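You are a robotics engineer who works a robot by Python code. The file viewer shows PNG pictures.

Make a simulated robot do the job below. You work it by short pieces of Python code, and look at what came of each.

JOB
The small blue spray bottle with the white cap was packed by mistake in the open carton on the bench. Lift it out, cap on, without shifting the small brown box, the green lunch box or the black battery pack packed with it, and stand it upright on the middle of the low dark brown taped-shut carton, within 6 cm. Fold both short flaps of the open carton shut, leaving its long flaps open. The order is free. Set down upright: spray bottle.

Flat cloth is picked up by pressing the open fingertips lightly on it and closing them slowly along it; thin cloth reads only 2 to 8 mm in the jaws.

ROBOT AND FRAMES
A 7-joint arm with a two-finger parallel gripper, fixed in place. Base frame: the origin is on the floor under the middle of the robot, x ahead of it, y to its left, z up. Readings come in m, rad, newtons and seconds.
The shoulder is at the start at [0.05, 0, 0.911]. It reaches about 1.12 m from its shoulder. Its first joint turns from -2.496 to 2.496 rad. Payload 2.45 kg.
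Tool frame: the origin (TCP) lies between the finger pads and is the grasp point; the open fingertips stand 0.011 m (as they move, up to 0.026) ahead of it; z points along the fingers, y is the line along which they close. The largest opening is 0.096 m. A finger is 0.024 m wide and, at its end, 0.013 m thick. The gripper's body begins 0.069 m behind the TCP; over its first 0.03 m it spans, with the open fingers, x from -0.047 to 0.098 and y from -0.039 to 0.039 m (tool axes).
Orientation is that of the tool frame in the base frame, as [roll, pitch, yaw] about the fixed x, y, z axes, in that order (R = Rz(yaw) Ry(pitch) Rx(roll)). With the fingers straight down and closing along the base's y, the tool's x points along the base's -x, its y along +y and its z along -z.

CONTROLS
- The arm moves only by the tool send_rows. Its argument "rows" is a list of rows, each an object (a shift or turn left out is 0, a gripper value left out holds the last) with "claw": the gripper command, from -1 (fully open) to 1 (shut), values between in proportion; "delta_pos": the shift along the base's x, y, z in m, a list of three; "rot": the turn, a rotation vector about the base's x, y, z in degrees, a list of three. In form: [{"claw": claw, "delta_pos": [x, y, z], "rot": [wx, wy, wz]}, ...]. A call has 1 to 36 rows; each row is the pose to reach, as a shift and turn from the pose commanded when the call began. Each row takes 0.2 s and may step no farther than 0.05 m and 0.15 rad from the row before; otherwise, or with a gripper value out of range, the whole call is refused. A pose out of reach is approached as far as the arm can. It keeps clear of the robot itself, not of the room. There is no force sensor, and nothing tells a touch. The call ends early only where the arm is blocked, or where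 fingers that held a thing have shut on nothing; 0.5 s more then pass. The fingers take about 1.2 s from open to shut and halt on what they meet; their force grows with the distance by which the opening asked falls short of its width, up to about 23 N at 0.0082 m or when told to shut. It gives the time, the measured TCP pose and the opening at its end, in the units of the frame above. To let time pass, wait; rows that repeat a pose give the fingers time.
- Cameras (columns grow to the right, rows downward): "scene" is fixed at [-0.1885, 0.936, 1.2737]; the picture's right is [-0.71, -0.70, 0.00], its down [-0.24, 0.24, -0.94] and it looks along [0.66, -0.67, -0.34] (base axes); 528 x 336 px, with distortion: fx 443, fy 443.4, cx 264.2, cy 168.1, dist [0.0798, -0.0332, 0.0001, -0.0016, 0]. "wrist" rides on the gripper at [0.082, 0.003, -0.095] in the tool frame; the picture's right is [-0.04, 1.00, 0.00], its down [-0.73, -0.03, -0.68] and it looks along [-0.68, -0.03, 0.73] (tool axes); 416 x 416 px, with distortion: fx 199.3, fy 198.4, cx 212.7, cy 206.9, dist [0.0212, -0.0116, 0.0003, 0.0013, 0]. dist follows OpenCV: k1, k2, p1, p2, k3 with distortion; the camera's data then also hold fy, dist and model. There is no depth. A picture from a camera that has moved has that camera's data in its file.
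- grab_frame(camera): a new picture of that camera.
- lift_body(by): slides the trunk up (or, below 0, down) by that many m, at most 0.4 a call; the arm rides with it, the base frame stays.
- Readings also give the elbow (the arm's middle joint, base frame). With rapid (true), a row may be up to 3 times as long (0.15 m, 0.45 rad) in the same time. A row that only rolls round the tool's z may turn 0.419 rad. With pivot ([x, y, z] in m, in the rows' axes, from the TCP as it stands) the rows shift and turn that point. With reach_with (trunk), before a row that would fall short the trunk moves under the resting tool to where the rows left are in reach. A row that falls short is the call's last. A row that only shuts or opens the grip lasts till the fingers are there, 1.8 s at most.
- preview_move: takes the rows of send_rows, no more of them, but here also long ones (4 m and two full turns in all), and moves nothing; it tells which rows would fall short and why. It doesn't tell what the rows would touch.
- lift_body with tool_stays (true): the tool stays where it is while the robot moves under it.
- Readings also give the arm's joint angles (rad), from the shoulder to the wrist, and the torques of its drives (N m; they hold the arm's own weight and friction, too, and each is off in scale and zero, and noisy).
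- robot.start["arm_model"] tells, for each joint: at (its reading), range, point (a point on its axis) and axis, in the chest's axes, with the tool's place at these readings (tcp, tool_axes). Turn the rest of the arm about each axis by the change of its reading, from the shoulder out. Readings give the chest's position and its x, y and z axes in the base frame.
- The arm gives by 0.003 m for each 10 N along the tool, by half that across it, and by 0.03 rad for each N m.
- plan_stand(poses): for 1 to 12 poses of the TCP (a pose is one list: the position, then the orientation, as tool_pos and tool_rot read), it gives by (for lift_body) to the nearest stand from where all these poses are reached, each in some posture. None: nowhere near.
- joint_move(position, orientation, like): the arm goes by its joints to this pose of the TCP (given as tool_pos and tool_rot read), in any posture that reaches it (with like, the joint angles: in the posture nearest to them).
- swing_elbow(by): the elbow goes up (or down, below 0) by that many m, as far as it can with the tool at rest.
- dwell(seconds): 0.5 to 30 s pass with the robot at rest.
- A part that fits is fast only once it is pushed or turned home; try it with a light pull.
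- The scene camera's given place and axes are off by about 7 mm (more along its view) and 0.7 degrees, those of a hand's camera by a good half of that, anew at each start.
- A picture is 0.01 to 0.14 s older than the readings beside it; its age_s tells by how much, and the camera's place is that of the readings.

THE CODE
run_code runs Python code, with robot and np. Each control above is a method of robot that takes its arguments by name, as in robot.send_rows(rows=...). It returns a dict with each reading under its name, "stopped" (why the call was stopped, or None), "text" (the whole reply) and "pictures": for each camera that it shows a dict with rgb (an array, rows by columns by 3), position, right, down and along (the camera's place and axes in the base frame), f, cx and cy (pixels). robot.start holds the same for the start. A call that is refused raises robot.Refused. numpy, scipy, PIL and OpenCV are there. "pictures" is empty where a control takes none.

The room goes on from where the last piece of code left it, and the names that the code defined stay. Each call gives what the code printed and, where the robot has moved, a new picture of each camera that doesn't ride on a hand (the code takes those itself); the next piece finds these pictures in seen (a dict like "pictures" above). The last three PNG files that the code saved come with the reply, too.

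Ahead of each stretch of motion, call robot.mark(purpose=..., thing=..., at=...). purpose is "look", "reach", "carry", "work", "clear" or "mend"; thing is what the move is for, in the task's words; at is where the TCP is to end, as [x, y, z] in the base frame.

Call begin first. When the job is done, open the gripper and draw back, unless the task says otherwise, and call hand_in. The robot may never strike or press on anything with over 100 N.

Request:
begin()

```text
The code runs in /workdir/runs/start0.
t: 0.0
tool_pos: [0.049, 0.4925, 1.1593]
tool_rot: [-3.141, 0.001, -3.142]
grip_width: 0.0961
joint angles: [-1.621, 0.122, 0.031, 0.278, -0.058, 0.555, 1.593]
joint torques: [-1.09, -12.34, -2.9, -4.33, 0.09, -0.37, -0.31]
elbow: [0.0537, 0.261, 1.4492]
trunk travel left (down, up): [-0.571, 0.069]
chest position: [0.0001, 0.0009, 0.9956]
chest axes: [[1.0, -0.0002, 0.0001], [0.0002, 1.0, -0.0003], [-0.0001, 0.0003, 1.0]]
at 0 s; pictures: scene
```

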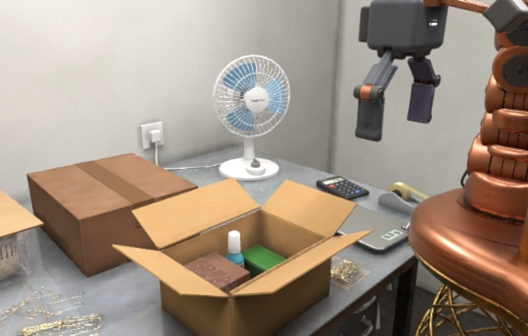

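```python
from PIL import Image
import cv2, json
print({k:v for k,v in robot.start.items() if k not in('pictures','text')})
s=robot.grab_frame(camera='scene'); w=robot.grab_frame(camera='wrist')
S0=s['pictures']['scene'];W0=w['pictures']['wrist']
for P in (S0,W0): print({k:v for k,v in P.items() if k!='rgb'})
def sv(P,name,sc=3,box=None):
    im=Image.fromarray(P['rgb'])
    if box: im=im.crop(box)
    im=im.resize((im.width*sc,im.height*sc),Image.BICUBIC); im.save(name)
sv(S0,'s0.png',3); sv(W0,'w0.png',2); sv(S0,'s0c.png',5,(100,160,390,336))
```

```text
{'stopped': None, 't': 0.0, 'tool_pos': [0.049, 0.4925, 1.1593], 'tool_rot': [-3.141, 0.001, -3.142], 'grip_width': 0.0961, 'joint angles': [-1.621, 0.122, 0.031, 0.278, -0.058, 0.555, 1.593], 'joint torques': [-1.09, -12.34, -2.9, -4.33, 0.09, -0.37, -0.31], 'elbow': [0.0537, 0.261, 1.4492], 'trunk travel left (down, up)': [-0.571, 0.069], 'chest position': [0.0001, 0.0009, 0.9956], 'chest axes': [[1.0, -0.0002, 0.0001], [0.0002, 1.0, -0.0003], [-0.0001, 0.0003, 1.0]], 'arm_model': {'at': [-1.62176, 0.12182, 0.03107, 0.27821, -0.05829, 0.55414, 1.59418], 'range': [[-2.46091, 2.46091], [-0.41888, 0.64577], [-0.62832, 0.62832], [-0.29671, 0.64577], [-2.86234, 2.86234], [-0.68068, 0.68068], [-3.00197, 3.00197]], 'point': [[0.0501, -0.0002, -0.0849], [0.0488, 0.025, 0.1369], [0.0484, 0.0748, 0.2671], [0.0539, 0.2623, 0.4549], [0.0523, 0.3317, 0.4612], [0.0485, 0.4923, 0.3765], [0.0485, 0.4923, 0.3165]], 'axis': [[-0.0001, 0.0003, -1.0], [-2.9961, -0.1528, 0.0001], [-0.0952, 1.8656, -0.7144], [-3.9916, -0.1148, 0.2321], [-0.0233, 0.9955, 0.0916], [-2.9992, -0.0702, 0.0003], [-0.0001, 0.0, -1.0]], 'slides': [False, False, False, False, False, False, False], 'tcp': [0.0485, 0.4923, 0.1649], 'tool_axes': [[-1.0, -0.0001, 0.0001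], [-0.0001, 1.0, 0.0], [-0.0001, 0.0, -1.0]]}}
{'position': array([-0.1885,  0.936 ,  1.2737]), 'right': array([-0.7119, -0.7023,  0.    ]), 'down': array([-0.2354,  0.2387, -0.9421]), 'along': array([ 0.6616, -0.6707, -0.3352]), 'f': 443.0, 'cx': 264.2, 'cy': 168.1, 'fy': 443.4, 'dist': array([ 0.0798, -0.0332,  0.0001, -0.0016,  0.    ]), 'model': 'radial', 'age_s': 0.017}
{'position': array([-0.0343,  0.4982,  1.2558]), 'right': array([ 0.0384,  0.9993, -0.0013]), 'down': array([ 0.7339, -0.0273,  0.6787]), 'along': array([ 0.6782, -0.027 , -0.7343]), 'f': 199.3, 'cx': 212.7, 'cy': 206.9, 'fy': 198.4, 'dist': array([ 0.0212, -0.0116,  0.0003,  0.0013,  0.    ]), 'model': 'radial', 'age_s': 0.014}
at 0 s; pictures: s0.png, w0.png, s0c.png
```

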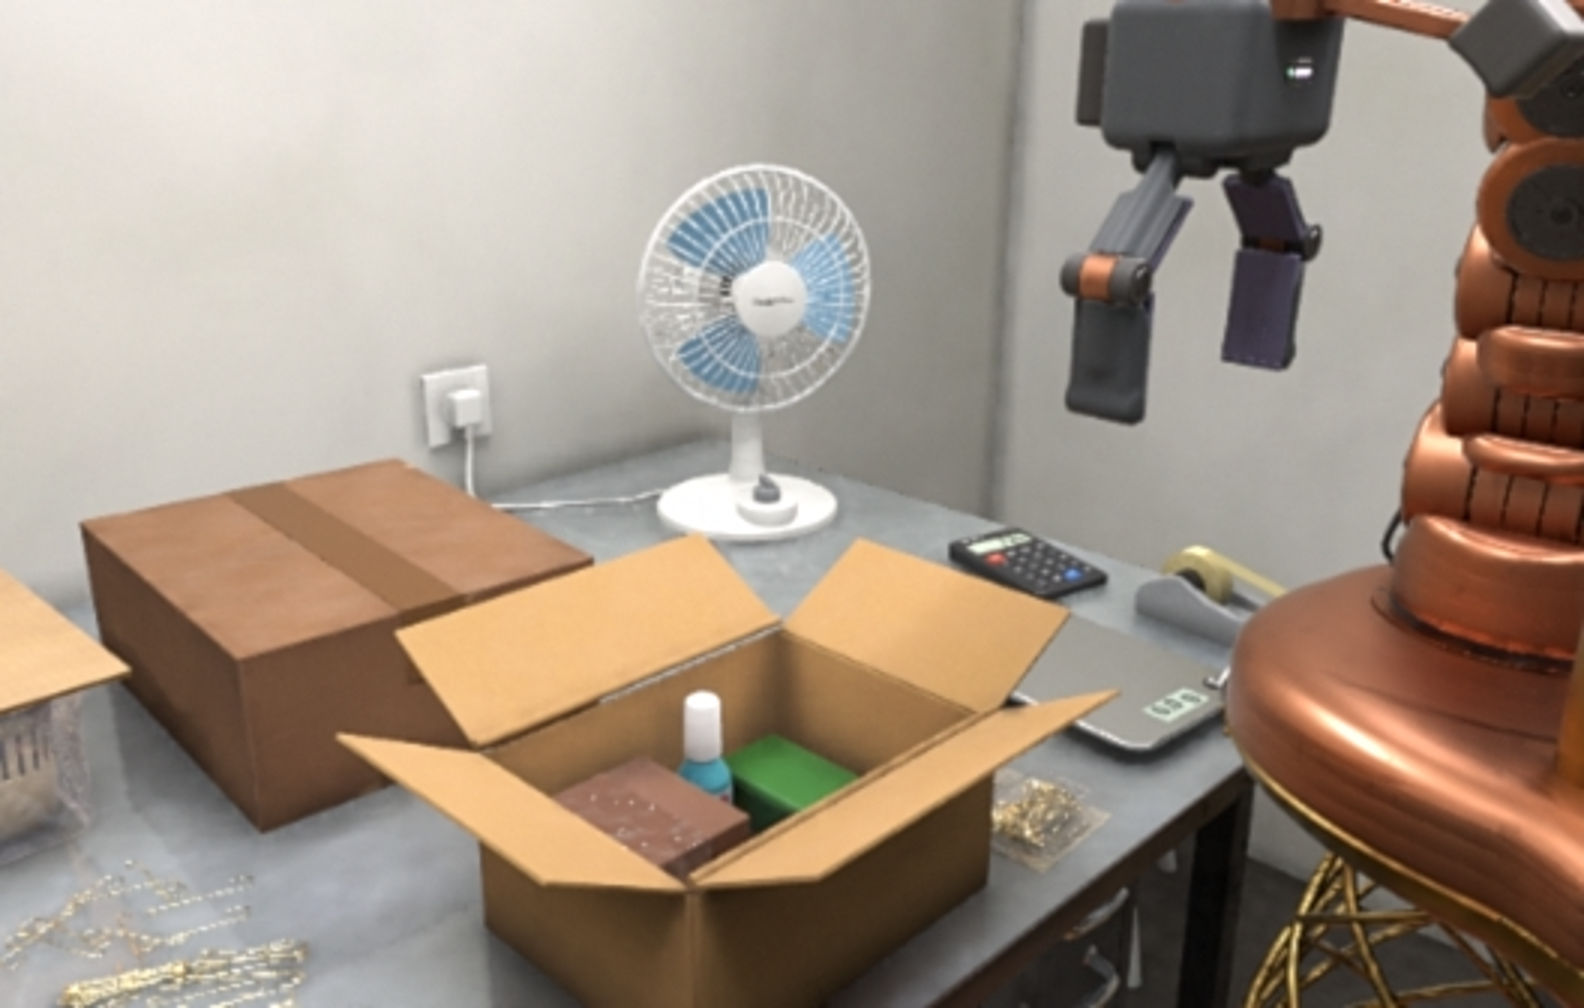

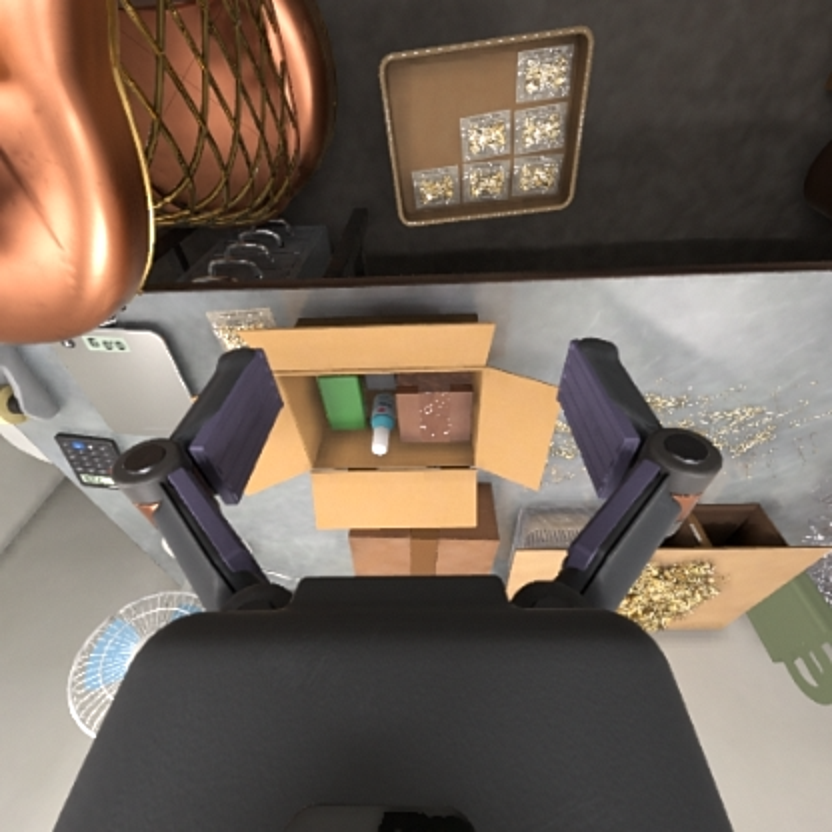

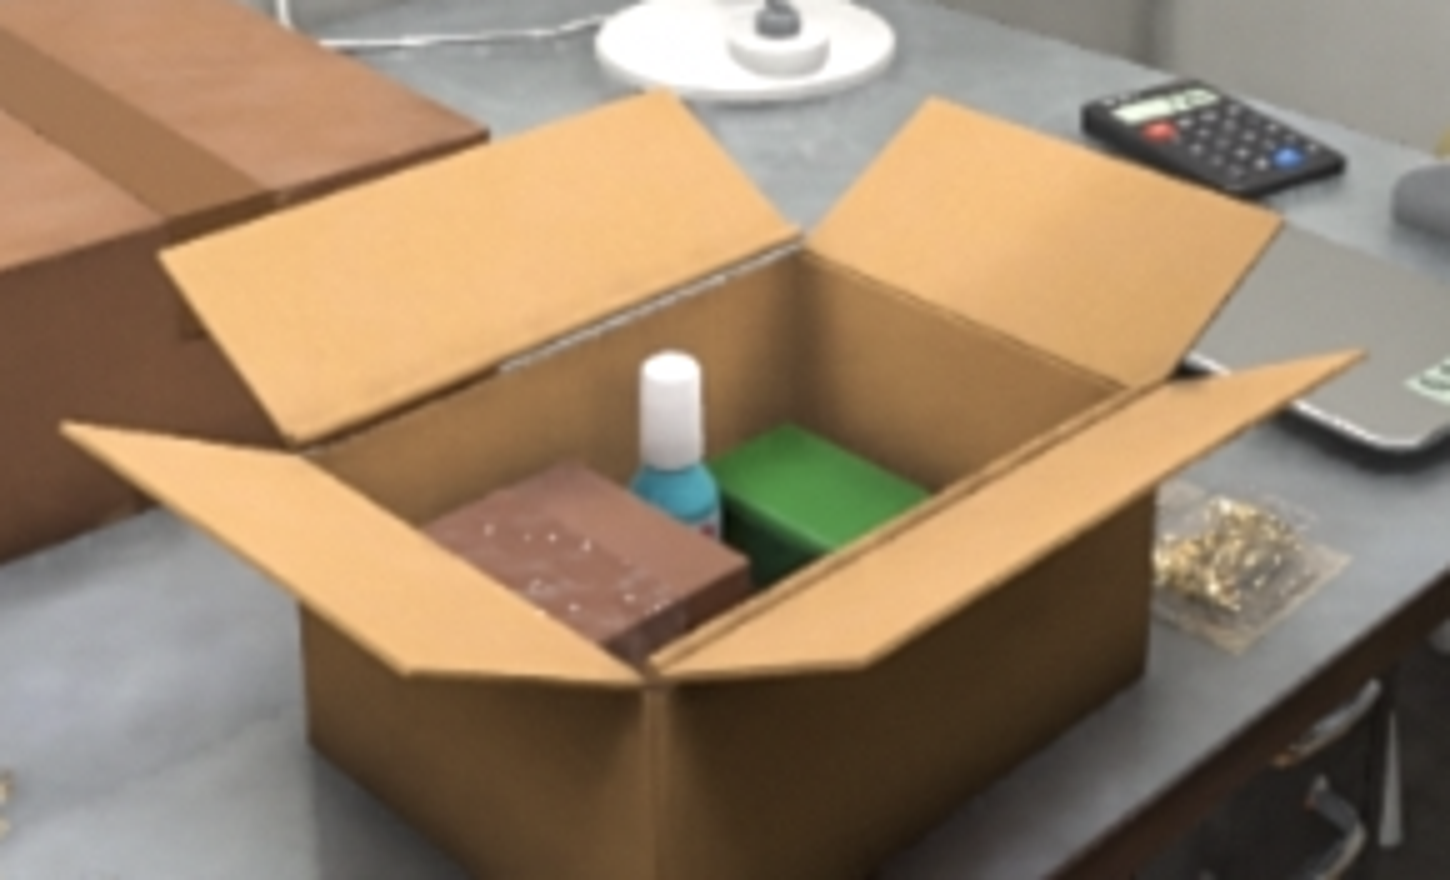

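```python
sv(W0,'w0c.png',7,(105,140,305,300))
print(robot.start['text'])
```

```text
t: 0.0
tool_pos: [0.049, 0.4925, 1.1593]
tool_rot: [-3.141, 0.001, -3.142]
grip_width: 0.0961
joint angles: [-1.621, 0.122, 0.031, 0.278, -0.058, 0.555, 1.593]
joint torques: [-1.09, -12.34, -2.9, -4.33, 0.09, -0.37, -0.31]
elbow: [0.0537, 0.261, 1.4492]
trunk travel left (down, up): [-0.571, 0.069]
chest position: [0.0001, 0.0009, 0.9956]
chest axes: [[1.0, -0.0002, 0.0001], [0.0002, 1.0, -0.0003], [-0.0001, 0.0003, 1.0]]
at 0 s; pictures: w0c.png
```

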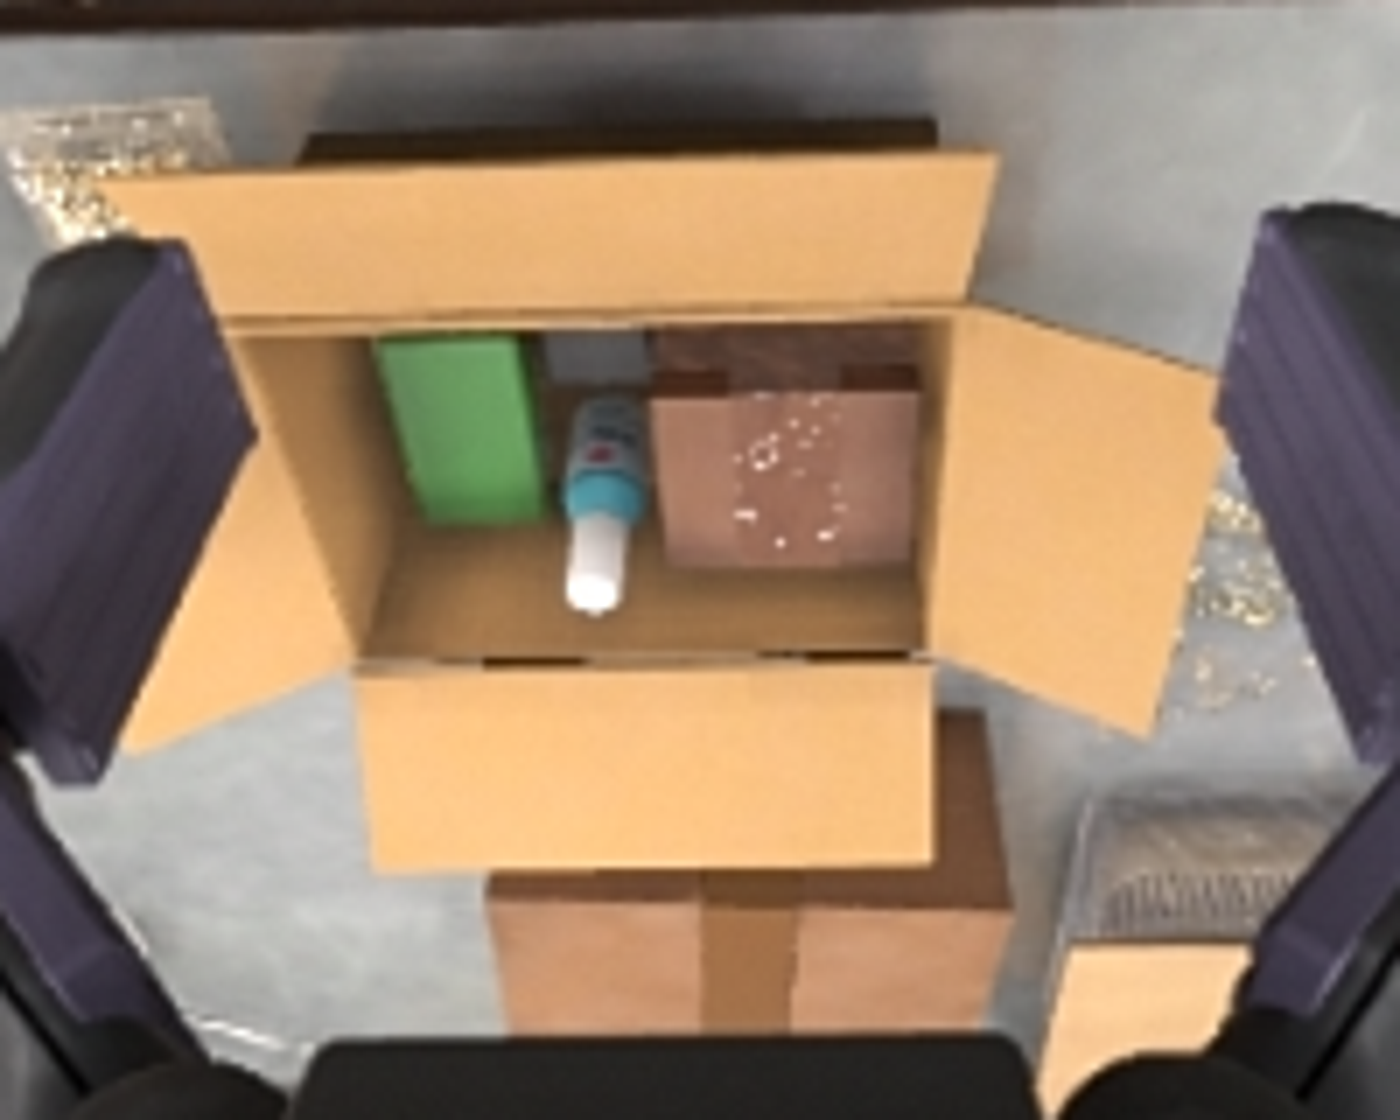

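```python
np.set_printoptions(precision=4,suppress=True,linewidth=160)
from scipy.spatial.transform import Rotation as Rot
def K(P): return np.array([[P['f'],0,P['cx']],[0,P.get('fy',P['f']),P['cy']],[0,0,1.]])
def RC(P): return np.array([P['right'],P['down'],P['along']]).T
def ray(P,uv):
    x=cv2.undistortPoints(np.array([[uv]],float),K(P),np.array(P['dist'],float))[0,0]
    d=RC(P)@np.array([x[0],x[1],1]); return np.array(P['position']),d/np.linalg.norm(d)
def proj(P,X):
    X=np.atleast_2d(np.array(X,float)); c=(X-P['position'])@RC(P)
    return cv2.projectPoints(c,np.zeros(3),np.zeros(3),K(P),np.array(P['dist'],float))[0][:,0]
def tri(*obs):
    A=np.zeros((3,3));b=np.zeros(3);rs=[ray(P,uv) for P,uv in obs]
    for o,d in rs:
        M=np.eye(3)-np.outer(d,d);A+=M;b+=M@o
    X=np.linalg.solve(A,b)
    return X,[round(float(np.linalg.norm(np.cross(X-o,d))),4) for o,d in rs]
def onz(P,uv,z):
    o,d=ray(P,uv); return o+d*(z-o[2])/d[2]
def c(uv,sc,off=(0,0)): return ((uv[0]+.5)/sc-.5+off[0],(uv[1]+.5)/sc-.5+off[1])
cs=lambda u,v:c((u,v),5,(100,160)); cw=lambda u,v:c((u,v),7,(105,140)); c3=lambda u,v:c((u,v),3)
pts={
'rim far +y':(cs(298,450),cw(932,657)),
'rim far -y':(cs(803,243),cw(357,662)),
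'rim near +y':(cs(650,678),cw(962,308)),
'rim near -y':(cs(1150,388),cw(222,325)),
'longfar tip +y':(cs(160,252),cw(932,860)),
'longfar tip -y':(cs(668,88),cw(374,871)),
'longnear tip +y':(cs(865,662),cw(998,153)),
'longnear tip -y':(cs(1366,352),cw(97,180)),
'short+ far':(cs(62,427),cw(1148,738)),
'short- far':(cs(932,97),cw(120,760)),
'cap top':(cs(671,364),cw(594,590)),
'bottom near -y':(cs(1143,678),cw(310,133)),
'shut near +y top':(c3(240,660),cw(1012,910)),
'shut near -y top':(c3(594,560),cw(487,901)),
'brown far -y':(cs(572,461),cw(668,565)),
'brown near -y':(cs(749,562),cw(651,397)),
'green far -y':(cs(787,424),cw(424,521)),
}
X={}
for k,(a,b) in pts.items():
    X[k],e=tri((S0,a),(W0,b)); print(k,X[k],e)
```

```text
rim far +y [0.4531 0.5575 0.857 ] [0.0024, 0.0024]
rim far -y [0.4485 0.3004 0.8565] [0.0029, 0.0029]
rim near +y [0.2583 0.5584 0.8581] [0.0005, 0.0005]
rim near -y [0.2608 0.2957 0.8546] [0.0025, 0.0025]
longfar tip +y [0.5412 0.5572 0.9066] [0.0035, 0.0035]
longfar tip -y [0.5426 0.2963 0.9043] [0.0023, 0.0023]
longnear tip +y [0.1682 0.5575 0.9079] [0.0003, 0.0003]
longnear tip -y [0.167  0.3031 0.909 ] [0.0006, 0.0006]
short+ far [0.4542 0.6436 0.9018] [0.0018, 0.0018]
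short- far [0.4613 0.202  0.8964] [0.002, 0.002]
cap top [0.4117 0.4111 0.851 ] [0.0036, 0.0036]
bottom near -y [0.255  0.2986 0.7269] [0.0023, 0.0023]
shut near +y top [0.6607 0.6094 0.8642] [0.0031, 0.0031]
shut near -y top [0.6422 0.3265 0.8623] [0.0018, 0.0018]
brown far -y [0.4441 0.4381 0.8057] [0.0029, 0.0029]
brown near -y [0.3383 0.4395 0.8074] [0.002, 0.002]
green far -y [0.4405 0.3181 0.7757] [0.0033, 0.0033]
at 0 s; pictures: none, as the robot has not moved
```

```python
def avg(cam,n=6):
    Ps=[robot.grab_frame(camera=cam)['pictures'][cam] for _ in range(n)]
    P=dict(Ps[-1]); P['rgb']=np.mean([p['rgb'].astype(float) for p in Ps],0).round().astype(np.uint8); return P
def svm(P,name,sc,box,marks=(),lines=()):
    im=Image.fromarray(P['rgb']).crop(box); im=np.array(im.resize((im.width*sc,im.height*sc),Image.LANCZOS)).copy()
    f=lambda X:tuple(int(round(t)) for t in ((proj(P,X)[0]-box[:2]+.5)*sc-.5))
    for m in marks: cv2.drawMarker(im,f(m),(255,0,0),cv2.MARKER_CROSS,12,1)
    for L in lines:
        for a,b in zip(L[:-1],L[1:]): cv2.line(im,f(a),f(b),(255,0,255),1)
    Image.fromarray(im).save(name)
T=np.array([0.049,0.4925,1.1593])
L=[]
for sy in(1,-1):
    for yy in (0.048,0.061):
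        L.append([T+[dx,sy*yy,dz] for dx,dz in[(-.012,-.011),(.012,-.011),(.012,.03),(-.012,.03),(-.012,-.011)]])
L.append([T+[dx,dy,0.069] for dx,dy in[(.047,.039),(.047,-.039),(-.047,-.039),(-.047,.039),(.047,.039)]])
svm(S0,'g.png',8,(335,0,475,150),[T],L)
svm(S0,'b.png',14,(200,220,280,290))
svm(W0,'bw.png',14,(150,175,245,245))
```

```text
at 0 s; pictures: g.png, b.png, bw.png
```

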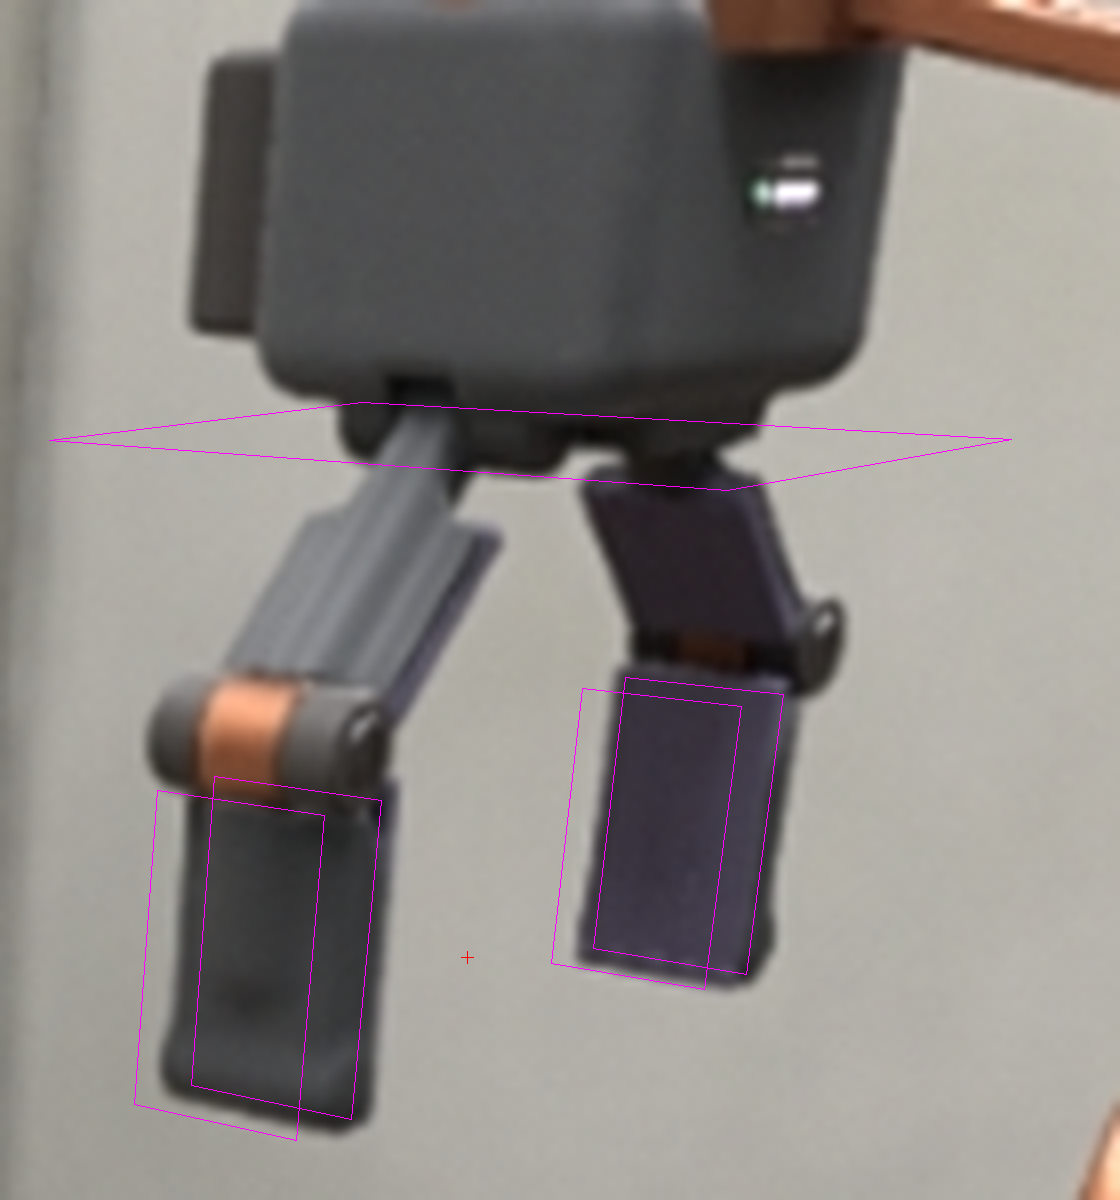

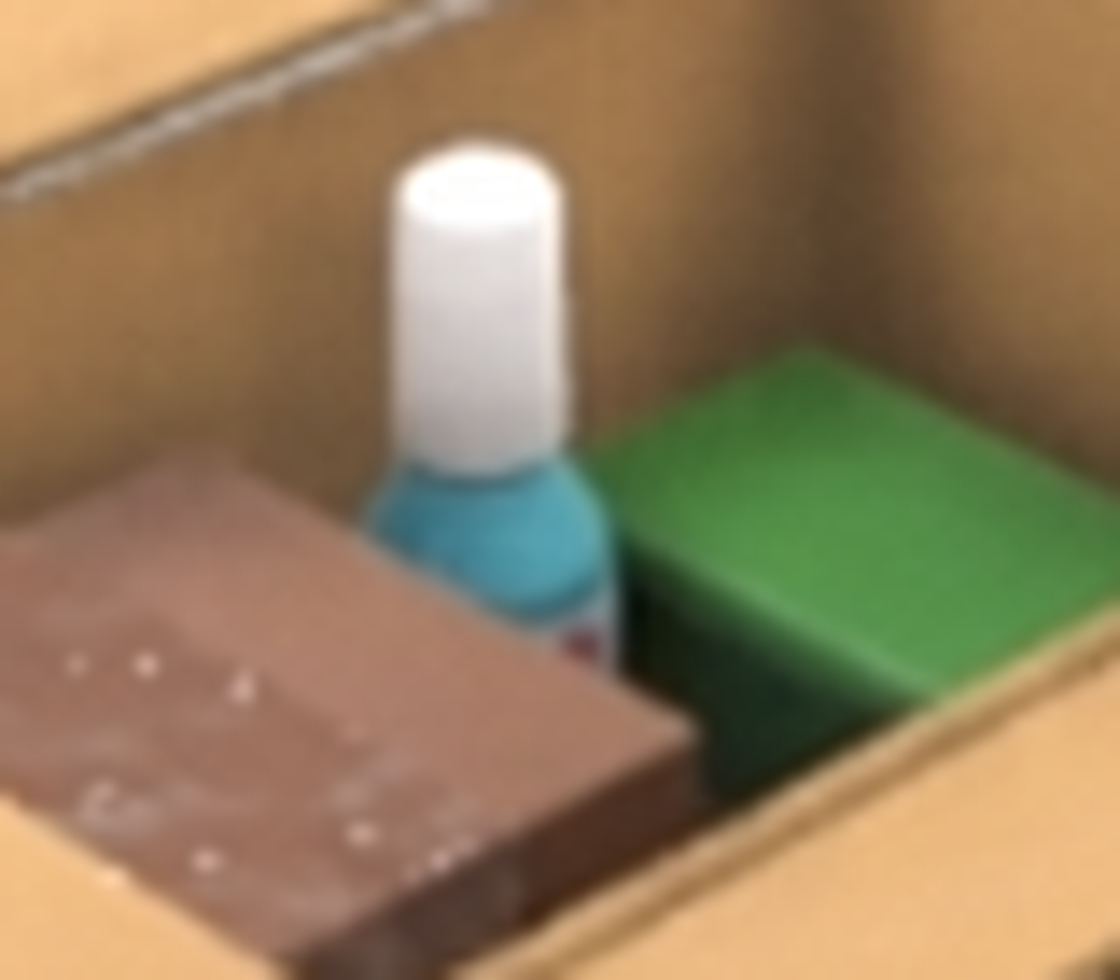

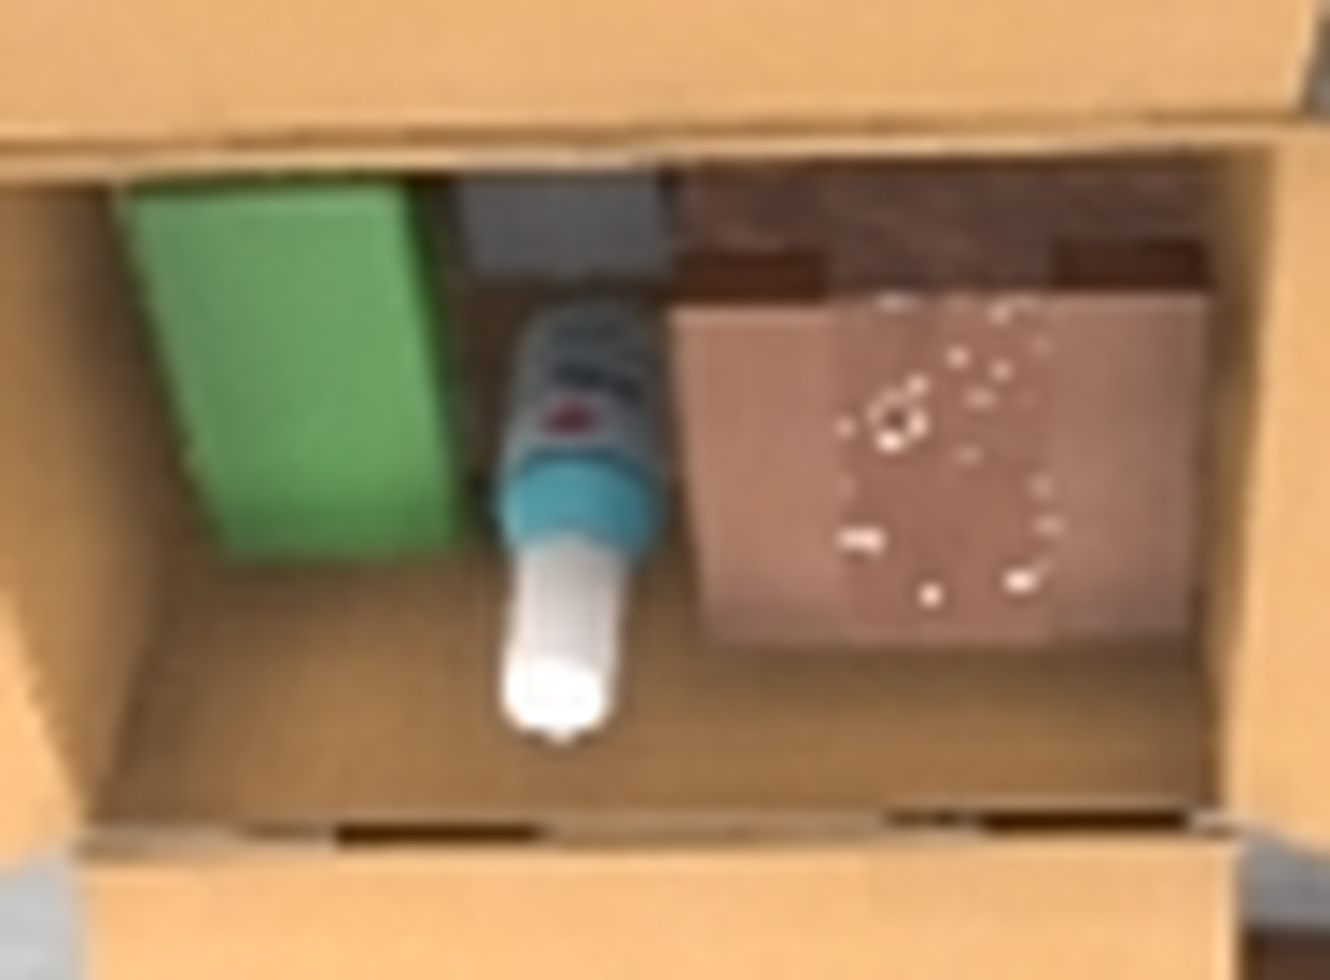

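```python
sh=[onz(S0,c3(*p),0.863) for p in[(240,660),(594,560),(402,459),(81,524)]]
print(np.array(sh),np.mean(sh,0))
# knuckle in tool frame from the wrist camera
def onx(P,uv,x):
    o,d=ray(P,uv); return o+d*(x-o[0])/d[0]
for uv in[(688,459),(146,457),(722,459),(112,459),(652,455),(180,455),(688,428),(688,490)]:
    print(uv,[onx(W0,c(uv,2),0.049-xx)-T for xx in (0.013,0.015)])
for uv in [(1215,415),(1265,215),(256,432),(185,248)]:
    print(uv,[onx(W0,cw(*uv),0.049-xx)-T for xx in (0.012,-0.012)])
def Rdown(yaw): # yaw 0: tool x = -base x
    return Rot.from_euler('z',yaw,degrees=True)*Rot.from_matrix(np.diag([-1,1,-1.]))
def pose(p,R): return list(map(float,p))+list(map(float,R.as_euler('xyz')))
ctr=np.mean(sh,0)
for ps in ([pose([.412,.411,.80],Rdown(90))],[pose([ctr[0],ctr[1],.935],Rdown(90))],[pose([ctr[0],ctr[1],1.05],Rdown(90))],
  [pose([.412,.411,.80],Rdown(90)),pose([.412,.411,1.03],Rdown(90)),pose([ctr[0],ctr[1],.935],Rdown(90)),pose([ctr[0],ctr[1],1.04],Rdown(90))]):
    print(robot.plan_stand(poses=ps)['text'])
```

```text
[[0.6703 0.6068 0.863 ]
 [0.6449 0.3255 0.863 ]
 [1.0027 0.2932 0.863 ]
 [1.0288 0.5833 0.863 ]] [0.8367 0.4522 0.863 ]
(688, 459) [array([-0.013 ,  0.0613,  0.0374]), array([-0.015 ,  0.0597,  0.0391])]
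(146, 457) [array([-0.013 , -0.0644,  0.0328]), array([-0.015 , -0.0624,  0.0346])]
(722, 459) [array([-0.013 ,  0.0685,  0.0377]), array([-0.015 ,  0.0667,  0.0393])]
(112, 459) [array([-0.013 , -0.0725,  0.0332]), array([-0.015 , -0.0703,  0.035 ])]
(652, 455) [array([-0.013,  0.054,  0.036]), array([-0.015 ,  0.0527,  0.0378])]
(180, 455) [array([-0.013 , -0.0563,  0.0325]), array([-0.015 , -0.0546,  0.0343])]
(688, 428) [array([-0.013 ,  0.0658,  0.0278]), array([-0.015 ,  0.0641,  0.0297])]
(688, 490) [array([-0.013 ,  0.0573,  0.0458]), array([-0.015 ,  0.0559,  0.0473])]
(1215, 415) [array([-0.012 ,  0.0382,  0.0143]), array([ 0.012 ,  0.0491, -0.0134])]
(1265, 215) [array([-0.012 ,  0.0492, -0.0135]), array([ 0.012 ,  0.0639, -0.0505])]
(256, 432) [array([-0.012 , -0.0369,  0.0131]), array([ 0.012 , -0.0512, -0.015 ])]
(185, 248) [array([-0.012 , -0.0508, -0.0138]), array([ 0.012 , -0.0698, -0.0509])]
by: 0.0
by: None
by: None
by: None
at 0 s; pictures: scene
```

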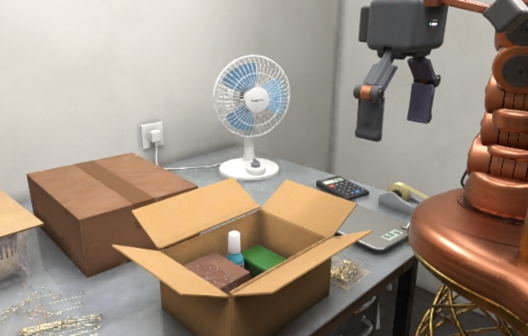

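```python
def Rt(az,tilt,cam='under'):
    # tool z leans by tilt from straight down toward azimuth az; closing line level
    R=Rot.from_euler('z',az,degrees=True)*Rot.from_euler('y',-tilt,degrees=True)*Rot.from_matrix(np.diag([-1,1,-1.]))
    return R if cam=='under' else R*Rot.from_euler('z',180,degrees=True)
print(Rt(90,30).as_matrix(), Rt(90,30,'over').as_matrix())
for r_off in (0,-0.02,-0.04):
  for tilt in (0,10,15,20,25,30,35,40,50):
    p=ctr[:2]+r_off*np.array([np.cos(.52),np.sin(.52)])
    print(r_off,tilt,[robot.plan_stand(poses=[pose([p[0],p[1],z],Rt(30,tilt))])['by'] for z in (0.925,0.96,1.0)])
```

```text
[[-0.    -1.     0.   ]
 [-0.866  0.     0.5  ]
 [-0.5    0.    -0.866]] [[ 0.     1.     0.   ]
 [ 0.866 -0.     0.5  ]
 [ 0.5    0.    -0.866]]
0 0 [None, None, None]
0 10 [None, None, None]
0 15 [None, None, None]
0 20 [None, None, None]
0 25 [None, None, None]
0 30 [None, None, None]
0 35 [None, None, None]
0 40 [0.0, None, None]
0 50 [0.0, 0.0, 0.0]
-0.02 0 [None, None, None]
-0.02 10 [None, None, None]
-0.02 15 [None, None, None]
-0.02 20 [None, None, None]
-0.02 25 [None, None, None]
-0.02 30 [None, None, None]
-0.02 35 [0.0, None, None]
-0.02 40 [0.0, 0.0, 0.0]
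-0.02 50 [0.0, 0.0, 0.0]
-0.04 0 [None, None, None]
-0.04 10 [None, None, None]
-0.04 15 [None, None, None]
-0.04 20 [None, None, None]
-0.04 25 [None, None, None]
-0.04 30 [0.0, None, None]
-0.04 35 [0.0, 0.0, 0.0]
-0.04 40 [0.0, 0.0, 0.0]
-0.04 50 [0.0, 0.0, 0.0]
at 0 s; pictures: scene
```

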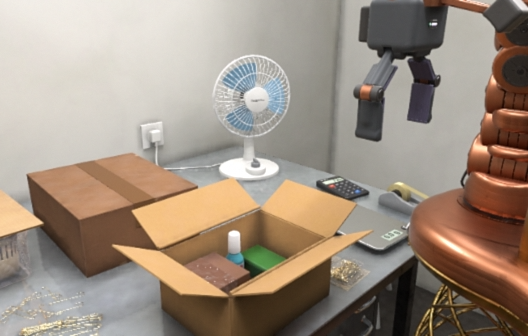

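```python
from scipy.spatial.transform import Slerp
from scipy.interpolate import PchipInterpolator, CubicSpline
CMD={'p':np.array([0.049,0.4925,1.1593]),'R':Rot.from_euler('xyz',[-3.141,0.001,-3.142]),'claw':-1.0}
def claw(w): return float(np.clip(1-2*w/0.096,-1,1))
def torows(path):
    rows=[]
    for p,R,cl in path:
        r={'delta_pos':[float(t) for t in np.array(p)-CMD['p']],'rot':[float(t) for t in (R*CMD['R'].inv()).as_rotvec(degrees=True)]}
        if cl is not None: r['claw']=float(cl)
        rows.append(r)
    return rows
def steps(path):
    ps=[CMD['p']]+[np.array(q[0]) for q in path]; Rs=[CMD['R']]+[q[1] for q in path]
    return max(np.linalg.norm(b-a) for a,b in zip(ps,ps[1:])), max((b*a.inv()).magnitude() for a,b in zip(Rs,Rs[1:]))
def go(path):
    global last
    last=robot.send_rows(rows=torows(path))
    p=np.array(last['tool_pos']);R=Rot.from_euler('xyz',last['tool_rot'])
    print('stopped',last['stopped'],'t',last['t'],'pos',p,'err',p-path[-1][0],'rot err',(R*path[-1][1].inv()).as_rotvec(degrees=True),'w',last['grip_width'],'q',last['joint angles'],'tau',last['joint torques'])
    if last['stopped']: print(last['text']); CMD['p']=p;CMD['R']=R
    else: CMD['p']=np.array(path[-1][0]);CMD['R']=path[-1][1]
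    return last
def ease(n,a=0.25):
    t=np.linspace(0,1,1001); v=np.minimum(1,np.minimum(t,1-t)/a); v=np.sin(v*np.pi/2); s=np.cumsum(v); s=(s-s[0])/(s[-1]-s[0])
    return np.interp(np.arange(1,n+1)/n,t,s)
def bez(P,s):
    P=[np.array(p,float) for p in P]
    while len(P)>1: P=[a+(b-a)*s for a,b in zip(P,P[1:])]
    return P[0]
def slerp(R0,R1,s): return Rot.from_rotvec((R1*R0.inv()).as_rotvec()*s)*R0
TILT=45
Rg=Rt(60,TILT,'over'); Rp=Rt(42,TILT,'over')
cap=np.array([0.4117,0.4111,0.828])
pg=cap-Rg.apply([0,0,0.0165])
pre=pg+[-0.012,-0.02,0.075]
pp=np.array([ctr[0],ctr[1],0.828+0.136])-Rp.apply([0,0,0.0165])
path1=[(bez([CMD['p'],[0.25,0.44,1.13],pre+[-0.03,-0.03,0.1],pre],s),slerp(CMD['R'],Rg,s),-1+(claw(0.04)+1)*min(1,s*1.3)) for s in ease(19,0.18)]
print(steps(path1))
rest=[(pg,Rg,None),(pg+[0,0,.2],Rg,None),((pg+pp)/2+[0,0,.13],slerp(Rg,Rp,.5),None),(pp+[-.03,0,.04],Rp,None),(pp+[0,0,.015],Rp,None),(pp,Rp,None)]
r=robot.preview_move(rows=torows(path1+rest)); print(r['text']); print(r.keys())
```

```text
(np.float64(0.03510236629594073), 0.13208432758853403)
would fall short: row 19, 23, 24, 25 (row 19: joint 4 at its end (1 is at the shoulder); short by 0.004 m and 0.035 rad; another posture of the arm reaches the last pose; with reach_with the robot looks for a place from which the rows are in reach)
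dict_keys(['stopped', 'text', 'would fall short', 'pictures'])
at 0 s; pictures: scene
```

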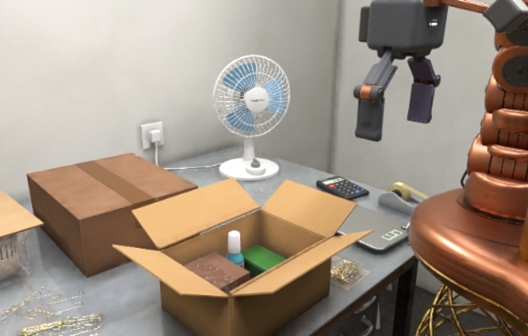

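```python
from scipy.optimize import least_squares
AM=robot.start['arm_model']; q0=np.array(AM['at']); rng=np.array(AM['range']); AP=np.array(AM['point']); AX=np.array(AM['axis'])
CH=np.array(robot.start['chest position'])
def fk(q,h=0,pts=False):
    R=np.eye(3);t=np.zeros(3);out=[]
    for i in range(7):
        out.append(R@AP[i]+t+CH+[0,0,h])
        Ri=Rot.from_rotvec(AX[i]*(q[i]-q0[i])).as_matrix()
        t=t+R@(AP[i]-Ri@AP[i]);R=R@Ri
    p=R@np.array(AM['tcp'])+t+CH+[0,0,h]
    if pts: return np.array(out+[p])
    return p,Rot.from_matrix(R@np.array(AM['tool_axes']).T)
def ik(p,R,qi,h=0):
    def f(q):
        a,B=fk(q,h); return np.r_[(a-p)*10,(B*R.inv()).as_rotvec(),0.003*(q-qi),0.01*q[2]]
    s=least_squares(f,np.clip(qi,rng[:,0]+1e-3,rng[:,1]-1e-3),bounds=(rng[:,0],rng[:,1])); return s.x,np.linalg.norm(s.fun[:3])/10,np.linalg.norm(s.fun[3:6])
print(fk(np.zeros(7),0,True))
for h in (0.069,0,-0.1,-0.2,-0.3):
  for az,tl in((60,45),(60,40),(75,45)):
    R=Rt(az,tl,'over')
    print(h,az,tl,*ik(cap-R.apply([0,0,.0165]),R,np.array([-.85,.1,0,.5,0,.1,2.8]),h))
  for az,tl in((42,45),(42,40)):
    R=Rt(az,tl,'over')
    print('   place',h,az,tl,*ik(np.array([ctr[0],ctr[1],.964])-R.apply([0,0,.0165]),R,np.array([-.5,.3,0,.1,0,.3,2.8]),h))
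```

```text
[[ 0.0502  0.0007  0.9107]
 [ 0.0755  0.0007  1.1325]
 [ 0.0755 -0.0015  1.2719]
 [ 0.1831 -0.0015  1.5145]
 [ 0.1832 -0.0016  1.5842]
 [ 0.2824 -0.0016  1.7364]
 [ 0.2824 -0.0016  1.7964]
 [ 0.2824 -0.0016  1.948 ]]
0.069 60 45 [-1.1984  0.3776  0.4254  0.3855 -0.5829 -0.111   3.002 ] 7.139867740500314e-06 0.0003099336086432027
0.069 60 40 [-1.1719  0.3696  0.3901  0.3816 -0.5332 -0.0688  3.002 ] 5.444374672934584e-06 0.00025970561189649815
0.069 75 45 [-0.4143  0.4008 -0.2002  0.5738  2.6396  0.3956 -0.0779] 1.0236908967597803e-06 6.40744879548019e-05
   place 0.069 42 45 [-0.5105  0.4949  0.0149 -0.0362  0.1244  0.2363  2.9068] 0.05450985751217262 0.33794750916173205
   place 0.069 42 40 [-0.5134  0.4916  0.0142 -0.0363  0.1074  0.2486  2.9136] 0.0570229676855778 0.3923335043408059
0 60 45 [-0.9854  0.3371  0.2271  0.4362 -0.3756 -0.1275  3.002 ] 8.524005434979283e-07 6.0323813513027245e-05
0 60 40 [-0.9882  0.3253  0.2208  0.4266 -0.3546 -0.0752  3.002 ] 8.37870365831701e-07 6.073360037279979e-05
0 75 45 [-1.0156  0.3041  0.6283  0.3848  0.3238  0.0823  1.331 ] 0.001634692335390544 0.09152465726621284
   place 0 42 45 [-0.5088  0.4631  0.0172 -0.0361  0.1346  0.2642  2.9043] 0.044192711098320195 0.3468340113353051
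   place 0 42 40 [-0.512   0.4598  0.016  -0.0362  0.1149  0.2764  2.9131] 0.04724293128833565 0.4022878521292832
-0.1 60 45 [-0.9229  0.249   0.1744  0.4644 -0.3053 -0.0759  3.002 ] 4.140328567822236e-07 3.2534943021816116e-05
-0.1 60 40 [-0.931   0.2389  0.1713  0.4506 -0.2884 -0.0198  3.002 ] 4.339923381530246e-07 3.371572940155698e-05
-0.1 75 45 [-1.0105  0.2019  0.5405  0.4138 -0.3731  0.07    2.244 ] 1.8209232939283224e-06 0.00010177304573152247
   place -0.1 42 45 [-0.5084  0.4175  0.0191 -0.0359  0.1361  0.2978  2.914 ] 0.038845526992644375 0.3793128904508211
   place -0.1 42 40 [-0.5117  0.4146  0.0176 -0.0361  0.1159  0.3089  2.9221] 0.04231947267461648 0.43801452528049356
-0.2 60 45 [-0.897   0.1589  0.1822  0.4605 -0.1805  0.0201  2.8692] 3.6566633545976076e-07 2.7652435631489732e-05
-0.2 60 40 [-0.855   0.1578  0.1502  0.4447  0.0022  0.0724  2.7163] 2.635931642790665e-07 2.0745736302275524e-05
-0.2 75 45 [-0.8705  0.1531  0.3713  0.4316 -0.0496  0.1078  2.1879] 7.707762727635402e-07 5.266469425963596e-05
   place -0.2 42 45 [-0.5104  0.3754  0.0195 -0.036   0.1277  0.3151  2.9323] 0.04215069419353668 0.45119053364334755
   place -0.2 42 40 [-0.5132  0.3729  0.0179 -0.0361  0.1097  0.3251  2.9375] 0.04571683515018884 0.5129257118039726
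-0.3 60 45 [-0.818   0.0888  0.1224  0.4339  0.0903  0.1298  2.6839] 2.1082474164261613e-07 1.462176418888393e-05
-0.3 60 40 [-0.7985  0.0898  0.0773  0.4148  0.1307  0.1826  2.7115] 1.164502350074773e-07 8.281139668788583e-06
-0.3 75 45 [-0.7751  0.0975  0.2301  0.4149  0.1832  0.1924  2.2056] 4.426839873038891e-07 2.884800240005133e-05
   place -0.3 42 45 [-0.5136  0.338   0.0189 -0.0361  0.1147  0.3148  2.9535] 0.05270014946973124 0.5623166159249444
   place -0.3 42 40 [-0.5159  0.3358  0.0174 -0.0362  0.0998  0.3239  2.9553] 0.05617238746721359 0.6262144234133046
at 0 s; pictures: none, as the robot has not moved
```

```python
for z in (0.8,0.84,0.88):
    print(z,[onz(W0,c(uv,2),z)[:2] for uv in[(110,50),(153,230),(140,285),(100,322),(30,343),(0,343)]])
    print('  ',[onz(S0,c3(*uv),z)[:2] for uv in[(1583,1000),(1340,850),(1250,770),(1228,700),(1250,620)]])
print('bench edge',[onz(W0,c(uv,2),0.727)[:2] for uv in[(150,290),(400,283),(800,270)]],[onz(S0,c3(*uv),.727)[:2] for uv in[(1240,765),(930,1000)]])
def prev(path):
    r=robot.preview_move(rows=torows(path)); return r['text']
def full(azg,azp,tl,off=0,neg=False):
    Rg=Rt(azg,tl,'over'); Rp=Rt(azp,tl,'over')
    pg=cap-Rg.apply([0,0,0.0165]); pre=pg+[-0.0,-0.0,0.075]
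    pp=np.array([ctr[0]+off*.87,ctr[1]+off*.5,0.828+0.136])-Rp.apply([0,0,0.0165])
    a0=-180 if neg else 180
    p1=[(bez([CMD['p'],[0.25,0.46,1.13],pre+[-0.0,-0.0,0.1],pre],s),Rt(a0+(azg-a0)*s,tl*s,'over'),None) for s in np.linspace(0,1,11)[1:]]
    rest=[(pg,Rg,None),(pg+[0,0,.2],Rg,None),((pg+pp)/2+[0,0,.13],Rt((azg+azp)/2,tl,'over'),None),(pp+[-.05,0,.035],Rp,None),(pp+[0,0,.012],Rp,None),(pp,Rp,None)]
    return p1+rest
for a in [(60,42,45),(60,42,40),(60,45,45,-.02),(60,45,50,0),(60,45,40,-.03),(15,15,45,0,True),(15,15,45,-.015,True),(15,20,50,0,True)]:
    print(a,prev(full(*a)))
```

```text
0.8 [array([-0.0423,  0.2313]), array([0.1022, 0.1957]), array([0.1632, 0.1486]), array([0.2101, 0.0717]), array([ 0.2373, -0.0402]), array([ 0.2357, -0.0806])]
   [array([-0.0731,  0.2418]), array([0.0691, 0.2   ]), array([0.1509, 0.1513]), array([0.2096, 0.0689]), array([ 0.2659, -0.0776])]
0.84 [array([-0.0416,  0.2547]), array([0.0902, 0.2222]), array([0.1459, 0.1793]), array([0.1886, 0.1091]), array([0.2135, 0.0071]), array([ 0.212 , -0.0298])]
   [array([-0.0828,  0.3004]), array([0.0473, 0.2621]), array([0.1223, 0.2176]), array([0.176 , 0.1421]), array([0.2276, 0.008 ])]
0.88 [array([-0.0409,  0.2782]), array([0.0782, 0.2488]), array([0.1286, 0.21  ]), array([0.1672, 0.1465]), array([0.1896, 0.0543]), array([0.1883, 0.021 ])]
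   [array([-0.0926,  0.359 ]), array([0.0256, 0.3243]), array([0.0936, 0.2838]), array([0.1423, 0.2154]), array([0.1892, 0.0936])]
bench edge [array([0.2026, 0.1027]), array([0.2048, 0.4524]), array([0.2085, 0.9886])] [array([0.2123, 0.0289]), array([0.2144, 0.4114])]
(60, 42, 45) every row is in reach
(60, 42, 40) would fall short: row 15 (row 15: the arm can't take that pose from this posture; short by 0.004 m and 0.0 rad; another posture of the arm reaches the last pose; with reach_with the robot looks for a place from which the rows are in reach)
(60, 45, 45, -0.02) every row is in reach
(60, 45, 50, 0) would fall short: row 10, 11, 12 (row 10: joint 4 at its end (1 is at the shoulder); short by 0.005 m and 0.035 rad; another posture of the arm reaches the last pose; with reach_with the robot looks for a place from which the rows are in reach)
(60, 45, 40, -0.03) every row is in reach
(15, 15, 45, 0, True) every row is in reach
(15, 15, 45, -0.015, True) every row is in reach
(15, 20, 50, 0, True) every row is in reach
at 0 s; pictures: scene
```

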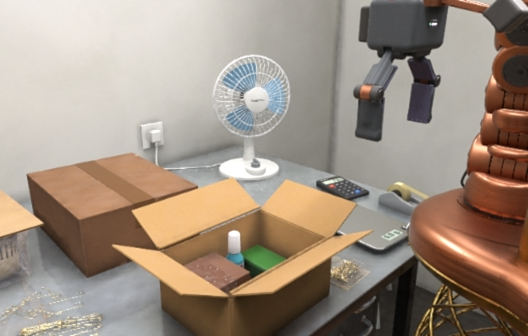

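```python
def chain(q,h=0):
    R=Rot.from_euler('z',-q[0]).as_matrix(); p=np.array([0.0502,0.0007,0.9107+h]); P=[p]
    seq=[(0.0843,'y',q[1]),(.07,'y',q[1]),(.07,'y',q[1]),(.07,'x',q[2]),(.0697,'x',q[2]),(.069,'y',q[3]),(.07,'y',q[3]),(.07,'y',q[3]),(.07,'y',q[3]),(.0697,'z',q[4]),(.0617,'y',q[5]),(.07,'y',q[5]),(.07,'y',q[5]),(.06,'z',q[6]),(.1516,'z',0)]
    for d,a,t in seq:
        p=p+R[:,2]*d;P.append(p);cc,ss=np.cos(t),np.sin(t)
        R=R@np.array({'x':[[1,0,0],[0,cc,-ss],[0,ss,cc]],'y':[[cc,0,ss],[0,1,0],[-ss,0,cc]],'z':[[cc,-ss,0],[ss,cc,0],[0,0,1]]}[a])
    return np.array(P),R
P_,R_=chain(q0); print(P_[-1],R_)
def fk(q,h=0):
    P,R=chain(q,h); return P[-1],Rot.from_matrix(R)
def track(path,q,h=0,pr=1):
    out=[]
    for i,(p,R,_) in enumerate(path):
        q,e1,e2=ik(p,R,q,h); out.append(q)
        if pr and i%pr==0: print(i+1,q.round(2),round(e1,4),round(e2,3))
    return np.array(out)
def ik(p,R,qi,h=0):
    wq=np.array([1,3,2,4,1,3,1])
    def f(q):
        a,B=fk(q,h); return np.r_[(a-p)*10,(B*R.inv()).as_rotvec(),0.01*wq*(q-qi),0.01*q[2]]
    s=least_squares(f,np.clip(qi,rng[:,0]+1e-3,rng[:,1]-1e-3),bounds=(rng[:,0],rng[:,1])); return s.x,np.linalg.norm(s.fun[:3])/10,np.linalg.norm(s.fun[3:6])
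for a in [(60,42,45),(15,15,45,0,True)]:
    print(a); track(full(*a),q0)
```

```text
[0.0486 0.4943 1.1602] [[-1.     -0.      0.    ]
 [-0.      1.      0.0001]
 [-0.      0.0001 -1.    ]]
(60, 42, 45)
1 [-1.49  0.11  0.06  0.3  -0.04  0.53  1.66] 0.0 0.0
2 [-1.36  0.1   0.09  0.33 -0.02  0.5   1.72] 0.0 0.0
3 [-1.22  0.1   0.11  0.35  0.01  0.46  1.78] 0.0 0.0
4 [-1.09  0.1   0.13  0.38  0.06  0.41  1.82] 0.0 0.0
5 [-0.97  0.1   0.14  0.41  0.11  0.35  1.86] 0.0 0.0
6 [-0.86  0.1   0.16  0.45  0.17  0.28  1.89] 0.0 0.0
7 [-0.78  0.1   0.17  0.49  0.25  0.19  1.9 ] 0.0 0.0
8 [-0.74  0.11  0.22  0.54  0.33  0.09  1.89] 0.0 0.0
9 [-0.72  0.11  0.3   0.58  0.31 -0.03  1.92] 0.0 0.0
10 [-0.73  0.13  0.36  0.63  0.19 -0.16  2.09] 0.0 0.0
11 [-0.71  0.21  0.38  0.63 -0.06 -0.22  2.2 ] 0.0 0.0
12 [-0.77  0.04  0.16  0.58  0.24 -0.02  2.45] 0.0 0.0
13 [-0.68  0.19  0.15  0.39  0.26  0.1   2.46] 0.0 0.0
14 [-0.59  0.35  0.07  0.18  0.23  0.21  2.71] 0.0 0.0
15 [-0.52  0.43  0.04  0.07  0.26  0.28  2.74] 0.0 0.0
16 [-0.51  0.43  0.04  0.07  0.27  0.27  2.73] 0.0 0.0
(15, 15, 45, 0, True)
1 [-1.55  0.12  0.09  0.29 -0.1   0.55  1.14] 0.0 0.0
2 [-1.47  0.14  0.13  0.27 -0.14  0.58  0.68] 0.0 0.0
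3 [-1.4   0.18  0.13  0.24 -0.18  0.62  0.24] 0.0 0.0
4 [-1.35  0.21  0.12  0.22 -0.24  0.64 -0.17] 0.0 0.0
5 [-1.31  0.22  0.09  0.23 -0.34  0.62 -0.53] 0.0 0.0
6 [-1.29  0.22  0.07  0.27 -0.46  0.57 -0.81] 0.0 0.0
7 [-1.28  0.21  0.06  0.34 -0.6   0.48 -1.  ] 0.0 0.0
8 [-1.25  0.19  0.04  0.41 -0.79  0.37 -1.08] 0.0 0.0
9 [-1.2   0.17 -0.01  0.5  -1.07  0.25 -0.99] 0.0 0.0
10 [-1.16  0.16  0.    0.58 -1.85  0.2  -0.51] 0.0 0.0
11 [-1.16  0.22  0.02  0.58 -2.11  0.24 -0.22] 0.0 0.0
12 [-1.22  0.07  0.15  0.54 -1.51  0.27 -1.16] 0.0 0.0
13 [-1.02  0.19  0.22  0.37 -1.33  0.21 -1.8 ] 0.0 0.0
14 [-0.81  0.36  0.12  0.16 -0.5   0.23 -2.58] 0.0 0.001
15 [-0.68  0.44  0.05  0.05 -0.31  0.29 -2.73] 0.0 0.0
16 [-0.67  0.44  0.05  0.06 -0.32  0.28 -2.71] 0.0 0.0
at 0 s; pictures: none, as the robot has not moved
```

```python
Rg=Rt(15,45,'over'); Rp=Rg
pg=cap-Rg.apply([0,0,0.0165]); pre=pg+[-0.02,-0.005,0.075]
path1=[(bez([CMD['p'],[0.22,0.48,1.14],pre+[-0.04,0.0,0.11],pre],s),Rt(-180+195*s,45*s,'over'),-1+(claw(0.048)+1)*min(1,s*1.3)) for s in ease(27,0.14)]
print(steps(path1),prev(path1))
robot.mark(purpose='reach',thing='spray bottle',at=[float(t) for t in pg])
go(path1)
W1=avg('wrist',3);S1=avg('scene',3); sv(W1,'w1.png',3); sv(S1,'s1.png',3)
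```

```text
(np.float64(0.020436285898199576), 0.1440120417197001) every row is in reach
stopped None t 6.7 pos [0.3802 0.4028 0.9161] err [-0.0002 -0.0003  0.0014] rot err [-0.1765  0.0947  0.038 ] w 0.0477 q [-1.154, 0.154, -0.218, 0.585, -1.703, 0.106, -0.323] tau [-0.47, -12.63, -1.68, -3.12, 0.52, 0.62, -0.59]
at 7 s; pictures: scene, w1.png, s1.png
```

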